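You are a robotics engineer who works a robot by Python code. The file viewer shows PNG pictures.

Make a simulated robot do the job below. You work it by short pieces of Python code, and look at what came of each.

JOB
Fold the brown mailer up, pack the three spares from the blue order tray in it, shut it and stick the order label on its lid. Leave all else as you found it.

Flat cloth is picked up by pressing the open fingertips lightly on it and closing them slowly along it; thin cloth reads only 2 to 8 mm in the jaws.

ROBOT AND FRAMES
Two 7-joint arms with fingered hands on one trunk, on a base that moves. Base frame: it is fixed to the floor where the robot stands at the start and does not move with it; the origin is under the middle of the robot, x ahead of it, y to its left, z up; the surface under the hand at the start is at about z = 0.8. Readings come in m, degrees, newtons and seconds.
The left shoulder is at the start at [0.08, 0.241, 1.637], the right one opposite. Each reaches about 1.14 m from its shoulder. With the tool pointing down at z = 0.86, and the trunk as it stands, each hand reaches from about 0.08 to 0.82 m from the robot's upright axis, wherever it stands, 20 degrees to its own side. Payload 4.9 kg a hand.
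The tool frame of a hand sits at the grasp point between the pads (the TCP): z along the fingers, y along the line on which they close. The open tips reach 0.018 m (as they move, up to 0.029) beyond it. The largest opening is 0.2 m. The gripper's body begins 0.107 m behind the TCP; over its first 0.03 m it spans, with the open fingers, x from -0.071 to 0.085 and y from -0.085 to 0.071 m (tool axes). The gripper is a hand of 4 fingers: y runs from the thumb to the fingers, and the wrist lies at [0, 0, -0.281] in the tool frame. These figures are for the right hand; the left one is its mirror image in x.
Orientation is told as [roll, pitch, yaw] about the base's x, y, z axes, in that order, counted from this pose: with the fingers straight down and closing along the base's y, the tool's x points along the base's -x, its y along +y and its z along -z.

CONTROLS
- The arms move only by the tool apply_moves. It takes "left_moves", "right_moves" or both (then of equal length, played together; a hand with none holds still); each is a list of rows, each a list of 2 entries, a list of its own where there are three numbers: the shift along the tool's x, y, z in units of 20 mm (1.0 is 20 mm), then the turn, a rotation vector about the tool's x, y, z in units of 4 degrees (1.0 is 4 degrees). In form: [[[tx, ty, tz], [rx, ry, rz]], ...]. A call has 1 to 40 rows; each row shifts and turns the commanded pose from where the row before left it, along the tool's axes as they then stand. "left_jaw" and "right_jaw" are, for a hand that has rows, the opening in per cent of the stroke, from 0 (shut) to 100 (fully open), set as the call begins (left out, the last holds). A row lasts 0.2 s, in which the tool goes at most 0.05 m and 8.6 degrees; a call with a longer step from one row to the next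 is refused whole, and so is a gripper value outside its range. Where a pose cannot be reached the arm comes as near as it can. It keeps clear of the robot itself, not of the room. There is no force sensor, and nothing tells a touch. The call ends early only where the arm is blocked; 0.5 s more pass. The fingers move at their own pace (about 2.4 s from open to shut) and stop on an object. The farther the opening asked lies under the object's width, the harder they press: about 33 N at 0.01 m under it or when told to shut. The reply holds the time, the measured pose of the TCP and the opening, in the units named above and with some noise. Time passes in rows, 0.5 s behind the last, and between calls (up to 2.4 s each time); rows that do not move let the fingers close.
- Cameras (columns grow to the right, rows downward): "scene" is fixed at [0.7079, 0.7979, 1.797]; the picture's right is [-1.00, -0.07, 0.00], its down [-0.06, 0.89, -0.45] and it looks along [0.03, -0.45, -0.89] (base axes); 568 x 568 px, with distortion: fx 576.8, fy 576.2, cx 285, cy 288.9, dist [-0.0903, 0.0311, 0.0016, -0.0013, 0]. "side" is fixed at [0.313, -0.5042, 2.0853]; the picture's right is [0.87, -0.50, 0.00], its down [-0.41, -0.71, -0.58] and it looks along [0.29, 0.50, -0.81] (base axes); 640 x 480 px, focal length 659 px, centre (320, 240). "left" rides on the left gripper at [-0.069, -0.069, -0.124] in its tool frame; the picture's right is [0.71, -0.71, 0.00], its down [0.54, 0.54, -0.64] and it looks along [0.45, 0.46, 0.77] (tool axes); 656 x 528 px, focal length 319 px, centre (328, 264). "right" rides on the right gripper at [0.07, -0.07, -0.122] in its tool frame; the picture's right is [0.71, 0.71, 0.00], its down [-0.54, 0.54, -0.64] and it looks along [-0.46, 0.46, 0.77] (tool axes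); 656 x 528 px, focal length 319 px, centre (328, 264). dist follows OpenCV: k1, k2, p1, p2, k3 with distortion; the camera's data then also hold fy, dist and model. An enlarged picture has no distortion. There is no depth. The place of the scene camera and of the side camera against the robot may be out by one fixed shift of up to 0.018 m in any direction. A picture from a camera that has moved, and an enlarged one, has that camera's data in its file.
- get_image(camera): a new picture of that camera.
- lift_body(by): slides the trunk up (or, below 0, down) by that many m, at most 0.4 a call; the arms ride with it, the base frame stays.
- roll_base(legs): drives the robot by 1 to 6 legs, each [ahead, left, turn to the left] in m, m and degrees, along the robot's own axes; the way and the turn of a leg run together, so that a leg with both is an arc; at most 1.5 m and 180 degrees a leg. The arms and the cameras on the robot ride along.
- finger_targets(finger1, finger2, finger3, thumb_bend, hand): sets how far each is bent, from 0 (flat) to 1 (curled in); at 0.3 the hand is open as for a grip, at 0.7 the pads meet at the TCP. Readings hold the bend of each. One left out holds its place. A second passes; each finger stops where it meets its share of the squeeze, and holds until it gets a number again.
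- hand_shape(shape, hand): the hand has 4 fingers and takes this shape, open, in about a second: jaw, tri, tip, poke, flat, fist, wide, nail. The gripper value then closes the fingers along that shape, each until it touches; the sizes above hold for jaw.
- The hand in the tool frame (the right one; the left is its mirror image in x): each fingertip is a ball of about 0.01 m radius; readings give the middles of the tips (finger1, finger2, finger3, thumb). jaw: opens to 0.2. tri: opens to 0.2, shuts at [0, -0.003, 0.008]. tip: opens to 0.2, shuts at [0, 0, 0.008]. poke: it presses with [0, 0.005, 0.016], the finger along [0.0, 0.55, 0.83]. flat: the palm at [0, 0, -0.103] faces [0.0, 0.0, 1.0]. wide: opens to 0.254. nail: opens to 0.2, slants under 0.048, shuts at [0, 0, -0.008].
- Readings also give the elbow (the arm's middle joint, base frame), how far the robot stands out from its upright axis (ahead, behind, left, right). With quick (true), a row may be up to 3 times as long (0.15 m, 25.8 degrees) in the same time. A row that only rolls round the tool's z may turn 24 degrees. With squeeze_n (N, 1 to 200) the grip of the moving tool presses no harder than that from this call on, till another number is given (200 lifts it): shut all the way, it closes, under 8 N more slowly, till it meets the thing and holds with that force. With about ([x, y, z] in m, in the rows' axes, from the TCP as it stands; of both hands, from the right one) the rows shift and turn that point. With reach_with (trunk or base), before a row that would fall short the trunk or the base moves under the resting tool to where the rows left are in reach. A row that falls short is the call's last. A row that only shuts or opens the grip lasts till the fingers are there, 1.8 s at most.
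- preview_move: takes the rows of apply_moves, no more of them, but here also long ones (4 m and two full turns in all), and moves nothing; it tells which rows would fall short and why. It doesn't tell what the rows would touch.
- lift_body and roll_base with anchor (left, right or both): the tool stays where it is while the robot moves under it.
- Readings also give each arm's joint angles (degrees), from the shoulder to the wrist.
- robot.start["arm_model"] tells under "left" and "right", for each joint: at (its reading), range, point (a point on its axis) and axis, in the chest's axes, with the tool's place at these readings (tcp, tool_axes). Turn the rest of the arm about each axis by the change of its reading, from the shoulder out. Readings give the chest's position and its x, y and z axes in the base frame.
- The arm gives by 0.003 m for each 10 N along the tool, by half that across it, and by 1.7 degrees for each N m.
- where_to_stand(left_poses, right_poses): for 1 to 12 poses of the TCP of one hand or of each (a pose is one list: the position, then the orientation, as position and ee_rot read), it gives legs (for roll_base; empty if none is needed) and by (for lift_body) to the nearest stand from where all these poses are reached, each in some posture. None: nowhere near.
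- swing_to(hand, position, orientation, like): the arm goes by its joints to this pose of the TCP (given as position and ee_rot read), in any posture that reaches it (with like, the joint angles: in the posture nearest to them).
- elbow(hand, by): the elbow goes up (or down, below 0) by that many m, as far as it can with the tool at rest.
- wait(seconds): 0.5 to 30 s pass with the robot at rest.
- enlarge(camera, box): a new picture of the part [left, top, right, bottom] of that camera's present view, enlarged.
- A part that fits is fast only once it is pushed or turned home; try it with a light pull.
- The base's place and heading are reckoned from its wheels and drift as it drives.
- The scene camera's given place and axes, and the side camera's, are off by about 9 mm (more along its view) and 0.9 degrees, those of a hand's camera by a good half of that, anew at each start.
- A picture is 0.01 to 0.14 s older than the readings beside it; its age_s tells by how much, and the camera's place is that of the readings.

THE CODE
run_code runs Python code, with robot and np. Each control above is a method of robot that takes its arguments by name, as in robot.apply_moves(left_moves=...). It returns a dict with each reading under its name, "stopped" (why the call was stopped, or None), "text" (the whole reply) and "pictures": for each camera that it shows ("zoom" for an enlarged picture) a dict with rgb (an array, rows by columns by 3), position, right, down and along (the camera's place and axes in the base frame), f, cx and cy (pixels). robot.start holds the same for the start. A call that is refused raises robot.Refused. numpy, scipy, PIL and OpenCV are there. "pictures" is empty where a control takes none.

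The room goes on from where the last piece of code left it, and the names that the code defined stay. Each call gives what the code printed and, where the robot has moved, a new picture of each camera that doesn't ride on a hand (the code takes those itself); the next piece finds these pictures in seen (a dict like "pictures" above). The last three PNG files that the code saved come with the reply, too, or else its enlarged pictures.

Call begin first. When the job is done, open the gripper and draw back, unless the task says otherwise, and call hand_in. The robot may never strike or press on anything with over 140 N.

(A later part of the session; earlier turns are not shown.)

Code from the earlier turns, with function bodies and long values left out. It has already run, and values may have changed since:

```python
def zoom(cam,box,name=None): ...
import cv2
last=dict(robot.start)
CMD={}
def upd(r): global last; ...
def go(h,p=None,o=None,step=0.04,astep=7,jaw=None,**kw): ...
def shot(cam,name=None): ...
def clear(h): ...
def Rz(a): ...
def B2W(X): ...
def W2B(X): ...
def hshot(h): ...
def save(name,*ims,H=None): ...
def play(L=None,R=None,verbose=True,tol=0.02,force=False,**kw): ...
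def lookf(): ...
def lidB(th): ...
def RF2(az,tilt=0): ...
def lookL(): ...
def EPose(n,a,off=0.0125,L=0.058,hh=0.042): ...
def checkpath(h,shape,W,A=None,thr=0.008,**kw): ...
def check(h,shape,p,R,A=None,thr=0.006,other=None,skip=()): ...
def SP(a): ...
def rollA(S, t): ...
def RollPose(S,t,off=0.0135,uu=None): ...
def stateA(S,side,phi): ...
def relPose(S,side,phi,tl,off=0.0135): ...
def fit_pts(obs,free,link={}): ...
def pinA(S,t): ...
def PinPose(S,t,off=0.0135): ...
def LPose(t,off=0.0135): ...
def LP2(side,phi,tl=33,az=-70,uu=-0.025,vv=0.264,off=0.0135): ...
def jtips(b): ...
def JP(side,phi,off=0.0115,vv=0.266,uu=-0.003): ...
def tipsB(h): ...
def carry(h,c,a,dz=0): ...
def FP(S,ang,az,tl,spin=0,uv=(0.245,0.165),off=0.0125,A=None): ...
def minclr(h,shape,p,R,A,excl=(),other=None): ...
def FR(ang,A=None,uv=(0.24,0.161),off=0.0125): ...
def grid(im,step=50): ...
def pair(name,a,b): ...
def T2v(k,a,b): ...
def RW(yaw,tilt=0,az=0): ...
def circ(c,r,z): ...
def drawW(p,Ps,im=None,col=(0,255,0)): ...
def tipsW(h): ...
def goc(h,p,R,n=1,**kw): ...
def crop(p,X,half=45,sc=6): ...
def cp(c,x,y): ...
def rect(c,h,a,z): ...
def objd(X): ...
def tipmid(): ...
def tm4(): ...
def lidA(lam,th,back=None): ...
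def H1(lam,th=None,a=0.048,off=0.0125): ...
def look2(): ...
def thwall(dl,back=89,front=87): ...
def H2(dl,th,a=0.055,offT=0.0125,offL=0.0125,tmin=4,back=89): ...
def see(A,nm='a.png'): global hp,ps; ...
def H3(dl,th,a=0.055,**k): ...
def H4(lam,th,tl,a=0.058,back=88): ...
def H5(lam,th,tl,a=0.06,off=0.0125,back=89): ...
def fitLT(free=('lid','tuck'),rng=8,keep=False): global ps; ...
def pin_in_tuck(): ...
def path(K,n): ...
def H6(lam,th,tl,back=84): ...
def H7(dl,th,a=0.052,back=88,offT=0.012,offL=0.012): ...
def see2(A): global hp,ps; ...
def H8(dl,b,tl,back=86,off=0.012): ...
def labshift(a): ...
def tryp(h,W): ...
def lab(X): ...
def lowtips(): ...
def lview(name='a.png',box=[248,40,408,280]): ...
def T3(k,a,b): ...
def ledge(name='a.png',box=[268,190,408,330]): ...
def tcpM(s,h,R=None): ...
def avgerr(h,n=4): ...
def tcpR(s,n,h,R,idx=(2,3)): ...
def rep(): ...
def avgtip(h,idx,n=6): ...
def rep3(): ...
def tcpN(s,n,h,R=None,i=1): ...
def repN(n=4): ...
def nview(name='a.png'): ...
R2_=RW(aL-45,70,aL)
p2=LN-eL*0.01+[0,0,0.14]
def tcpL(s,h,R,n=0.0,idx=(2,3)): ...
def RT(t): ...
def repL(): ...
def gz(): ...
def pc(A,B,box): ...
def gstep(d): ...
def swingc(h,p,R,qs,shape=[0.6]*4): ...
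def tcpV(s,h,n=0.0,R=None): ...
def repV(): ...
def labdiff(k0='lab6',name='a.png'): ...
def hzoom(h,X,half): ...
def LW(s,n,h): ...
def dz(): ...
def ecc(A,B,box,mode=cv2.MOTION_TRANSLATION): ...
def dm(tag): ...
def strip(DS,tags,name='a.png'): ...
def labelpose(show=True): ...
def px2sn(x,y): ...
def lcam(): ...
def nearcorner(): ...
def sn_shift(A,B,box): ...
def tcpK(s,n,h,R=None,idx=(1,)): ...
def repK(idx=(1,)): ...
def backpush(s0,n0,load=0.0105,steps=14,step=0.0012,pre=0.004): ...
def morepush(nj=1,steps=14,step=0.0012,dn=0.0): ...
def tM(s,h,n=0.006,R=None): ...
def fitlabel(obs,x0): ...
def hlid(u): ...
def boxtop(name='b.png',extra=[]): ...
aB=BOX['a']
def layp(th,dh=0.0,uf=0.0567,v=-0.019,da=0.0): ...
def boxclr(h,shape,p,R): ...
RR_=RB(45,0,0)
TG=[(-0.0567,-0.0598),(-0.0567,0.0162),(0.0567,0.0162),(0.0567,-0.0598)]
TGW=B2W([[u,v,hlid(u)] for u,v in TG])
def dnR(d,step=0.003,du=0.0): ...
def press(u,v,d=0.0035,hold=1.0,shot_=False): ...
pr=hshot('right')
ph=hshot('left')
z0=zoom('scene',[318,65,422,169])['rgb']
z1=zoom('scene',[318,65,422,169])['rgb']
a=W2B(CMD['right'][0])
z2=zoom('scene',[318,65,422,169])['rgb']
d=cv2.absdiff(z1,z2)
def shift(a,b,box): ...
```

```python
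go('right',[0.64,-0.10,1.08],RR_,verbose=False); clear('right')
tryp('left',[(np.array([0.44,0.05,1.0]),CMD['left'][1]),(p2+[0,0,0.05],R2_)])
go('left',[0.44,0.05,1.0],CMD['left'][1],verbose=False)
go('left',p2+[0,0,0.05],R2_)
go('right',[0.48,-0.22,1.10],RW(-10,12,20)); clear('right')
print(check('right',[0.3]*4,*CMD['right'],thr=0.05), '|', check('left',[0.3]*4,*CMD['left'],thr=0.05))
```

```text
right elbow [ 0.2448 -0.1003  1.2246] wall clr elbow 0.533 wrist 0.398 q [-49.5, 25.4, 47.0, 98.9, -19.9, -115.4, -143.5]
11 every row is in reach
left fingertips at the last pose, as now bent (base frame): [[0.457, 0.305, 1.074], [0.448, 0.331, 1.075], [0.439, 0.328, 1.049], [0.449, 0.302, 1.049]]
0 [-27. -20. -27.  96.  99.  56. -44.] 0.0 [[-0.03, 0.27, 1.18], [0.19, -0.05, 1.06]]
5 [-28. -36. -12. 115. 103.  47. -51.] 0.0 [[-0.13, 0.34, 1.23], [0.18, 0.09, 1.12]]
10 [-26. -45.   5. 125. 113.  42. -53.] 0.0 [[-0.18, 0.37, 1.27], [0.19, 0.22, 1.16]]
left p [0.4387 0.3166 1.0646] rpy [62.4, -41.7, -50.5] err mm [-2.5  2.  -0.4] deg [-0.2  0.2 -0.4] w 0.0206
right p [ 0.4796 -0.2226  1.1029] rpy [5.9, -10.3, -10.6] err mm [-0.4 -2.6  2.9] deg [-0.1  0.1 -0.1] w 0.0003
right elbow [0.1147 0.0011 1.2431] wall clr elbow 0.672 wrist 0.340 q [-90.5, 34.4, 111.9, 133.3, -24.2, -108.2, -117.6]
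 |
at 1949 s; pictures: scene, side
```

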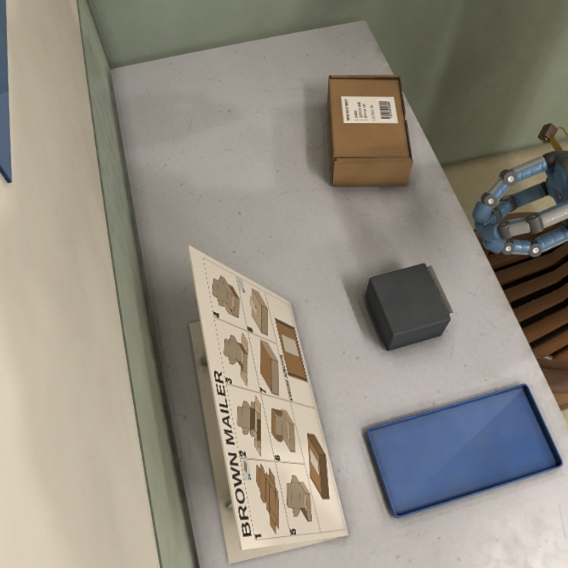

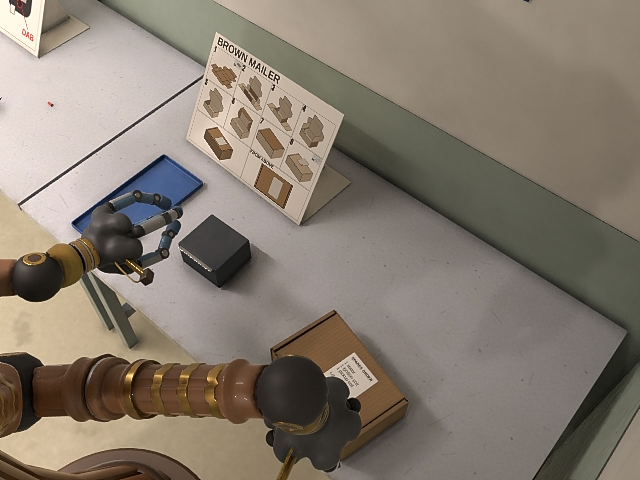

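```python
swingc('right',np.array([0.50,-0.25,1.05]),RW(-35,15,20),[-26.8,-12.1,28.1,124.0,10.9,-98.9,-52.4],shape=[0.7]*4)
print(check('right',[0.3]*4,*CMD['right'],thr=0.05), '|', check('left',[0.3]*4,*CMD['left'],thr=0.05))
play(L=[CMD['left']]*8,R=[CMD['right']]*8,left_jaw=100,right_jaw=100,squeeze_n=200)
upd(robot.wait(seconds=5))
print(tipsW('left'),tipsW('right'))
boxtop('a.png',extra=[TG])
s0=robot.start['pictures']; print(s0.keys())
sc=shot('scene')['rgb']; sd=shot('side')['rgb']
save('b.png',s0['scene']['rgb'],sc); save('c.png',s0['side']['rgb'],sd)
```

```text
ik [ -27.  -11.   28.  126.   11. -103.  -52.] 0.0
right p [ 0.4995 -0.2515  1.0503] rpy [12.5, -8.3, -35.9] err mm [-0.5 -1.5  0.3] deg [0.2 0.1 0. ] w 0.0003
right elbow [ 0.0436 -0.2776  1.1669] wall clr elbow 0.432 wrist 0.304 q [-25.1, -11.0, 27.1, 127.0, 10.8, -102.8, -52.3]
 | 
left p [0.4388 0.3171 1.0637] rpy [62.5, -41.7, -50.5] err mm [-2.4  2.5 -1.3] deg [-0.2  0.1 -0.3] w 0.1991
right p [ 0.5007 -0.2504  1.0503] rpy [12.5, -8.3, -35.9] err mm [ 0.7 -0.4  0.3] deg [0.2 0.1 0. ] w 0.1986
[[0.4979 0.257  1.1335]
 [0.4437 0.4026 1.1345]
 [0.3937 0.3832 0.9878]
 [0.4479 0.238  0.9878]] [[ 0.4153 -0.186   1.0265]
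 [ 0.5629 -0.1612  1.0647]
 [ 0.5919 -0.3139  1.059 ]
 [ 0.4427 -0.3384  1.0188]]
dict_keys(['scene', 'right', 'left', 'side'])
at 1965 s; pictures: scene, side, a.png, b.png, c.png
```

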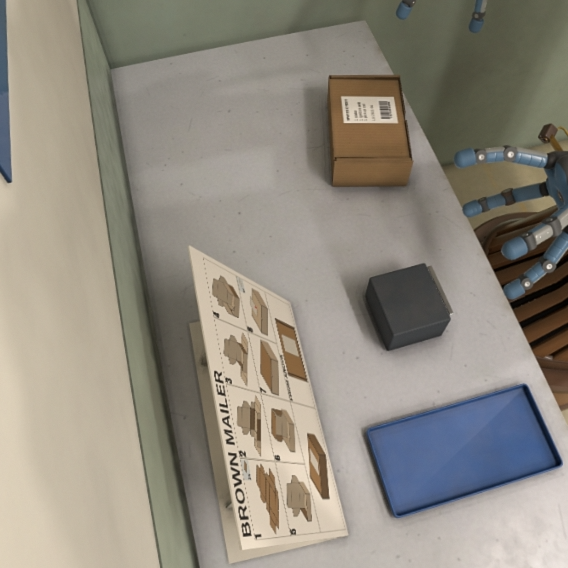

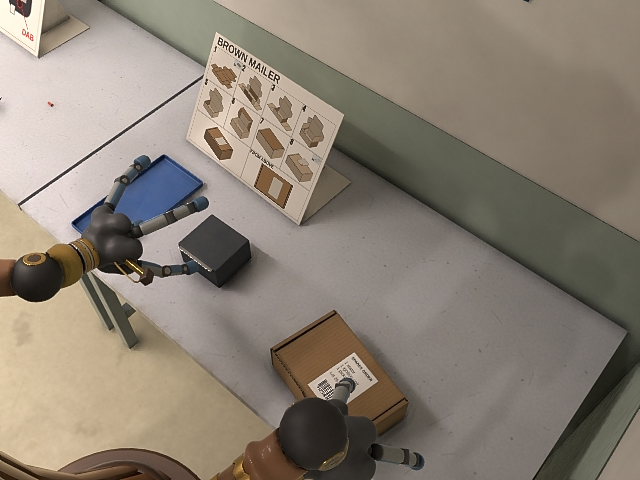

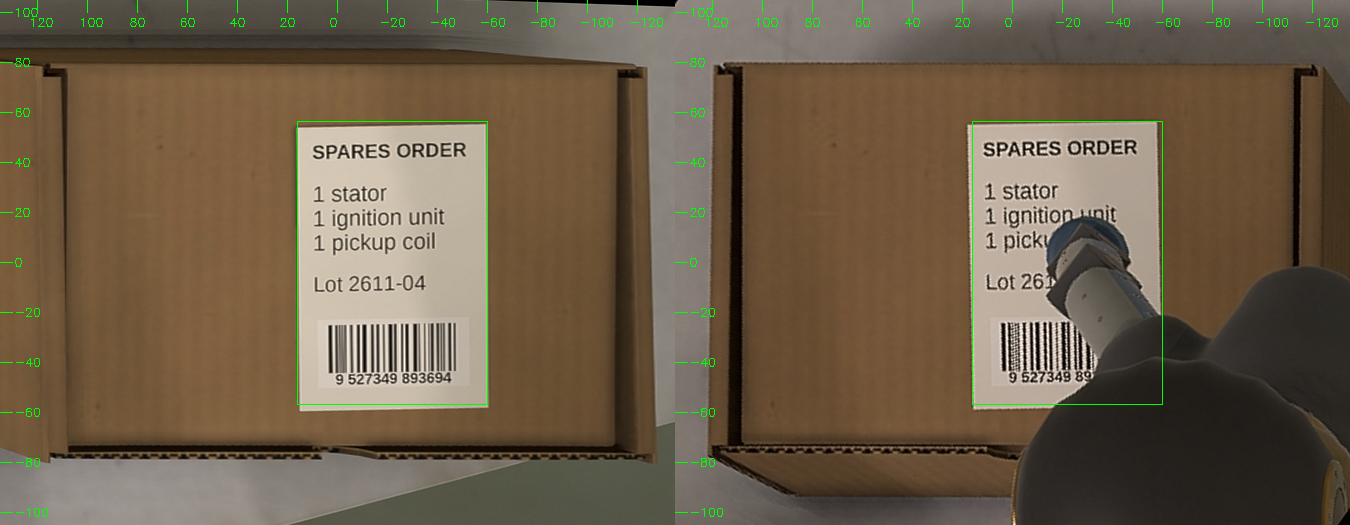

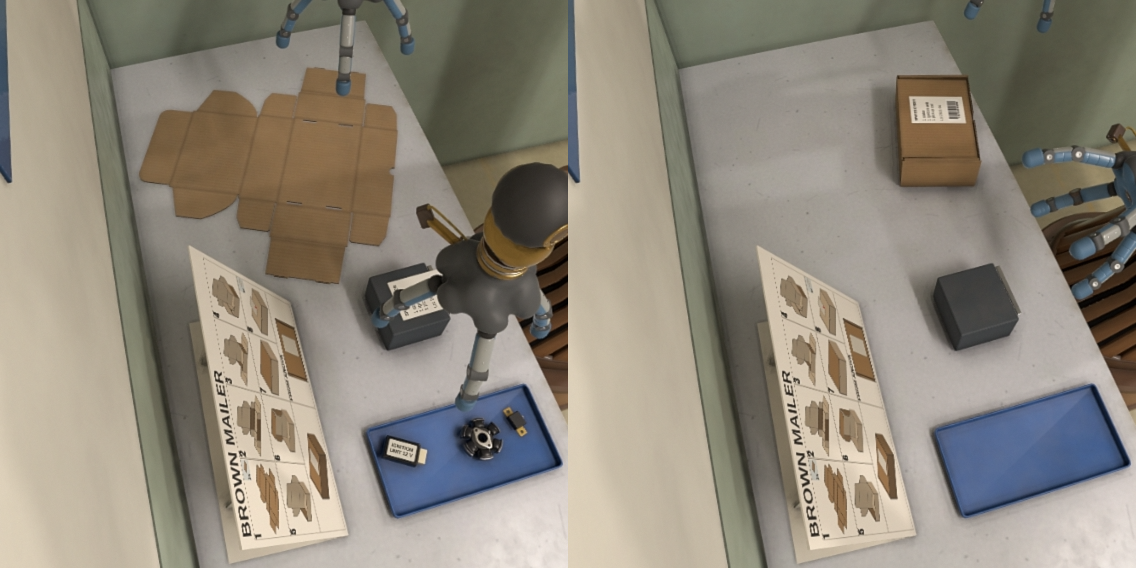

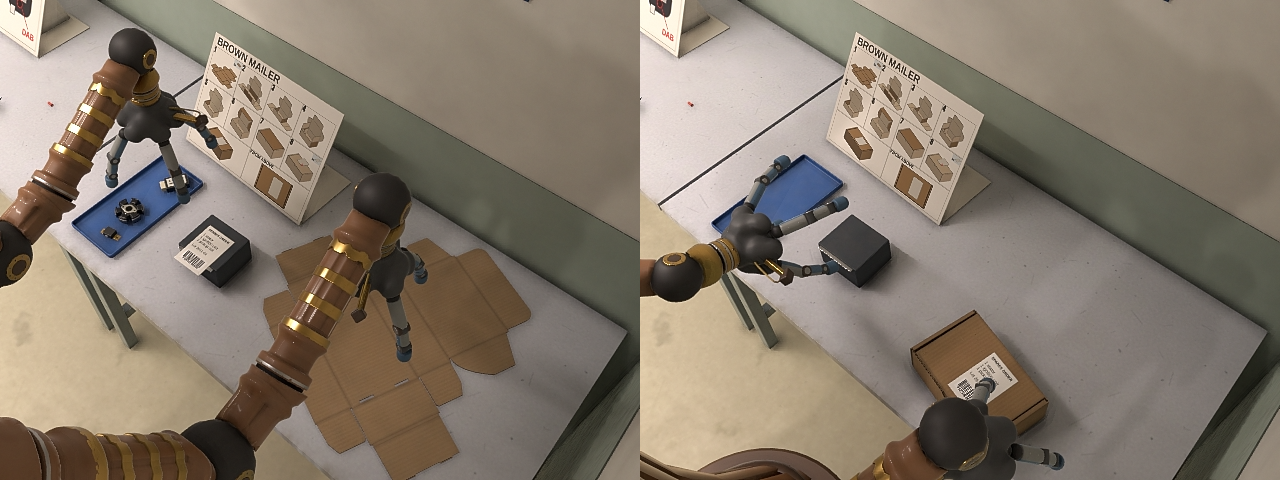

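Request:
hand_in()

```text
Handed in.
```

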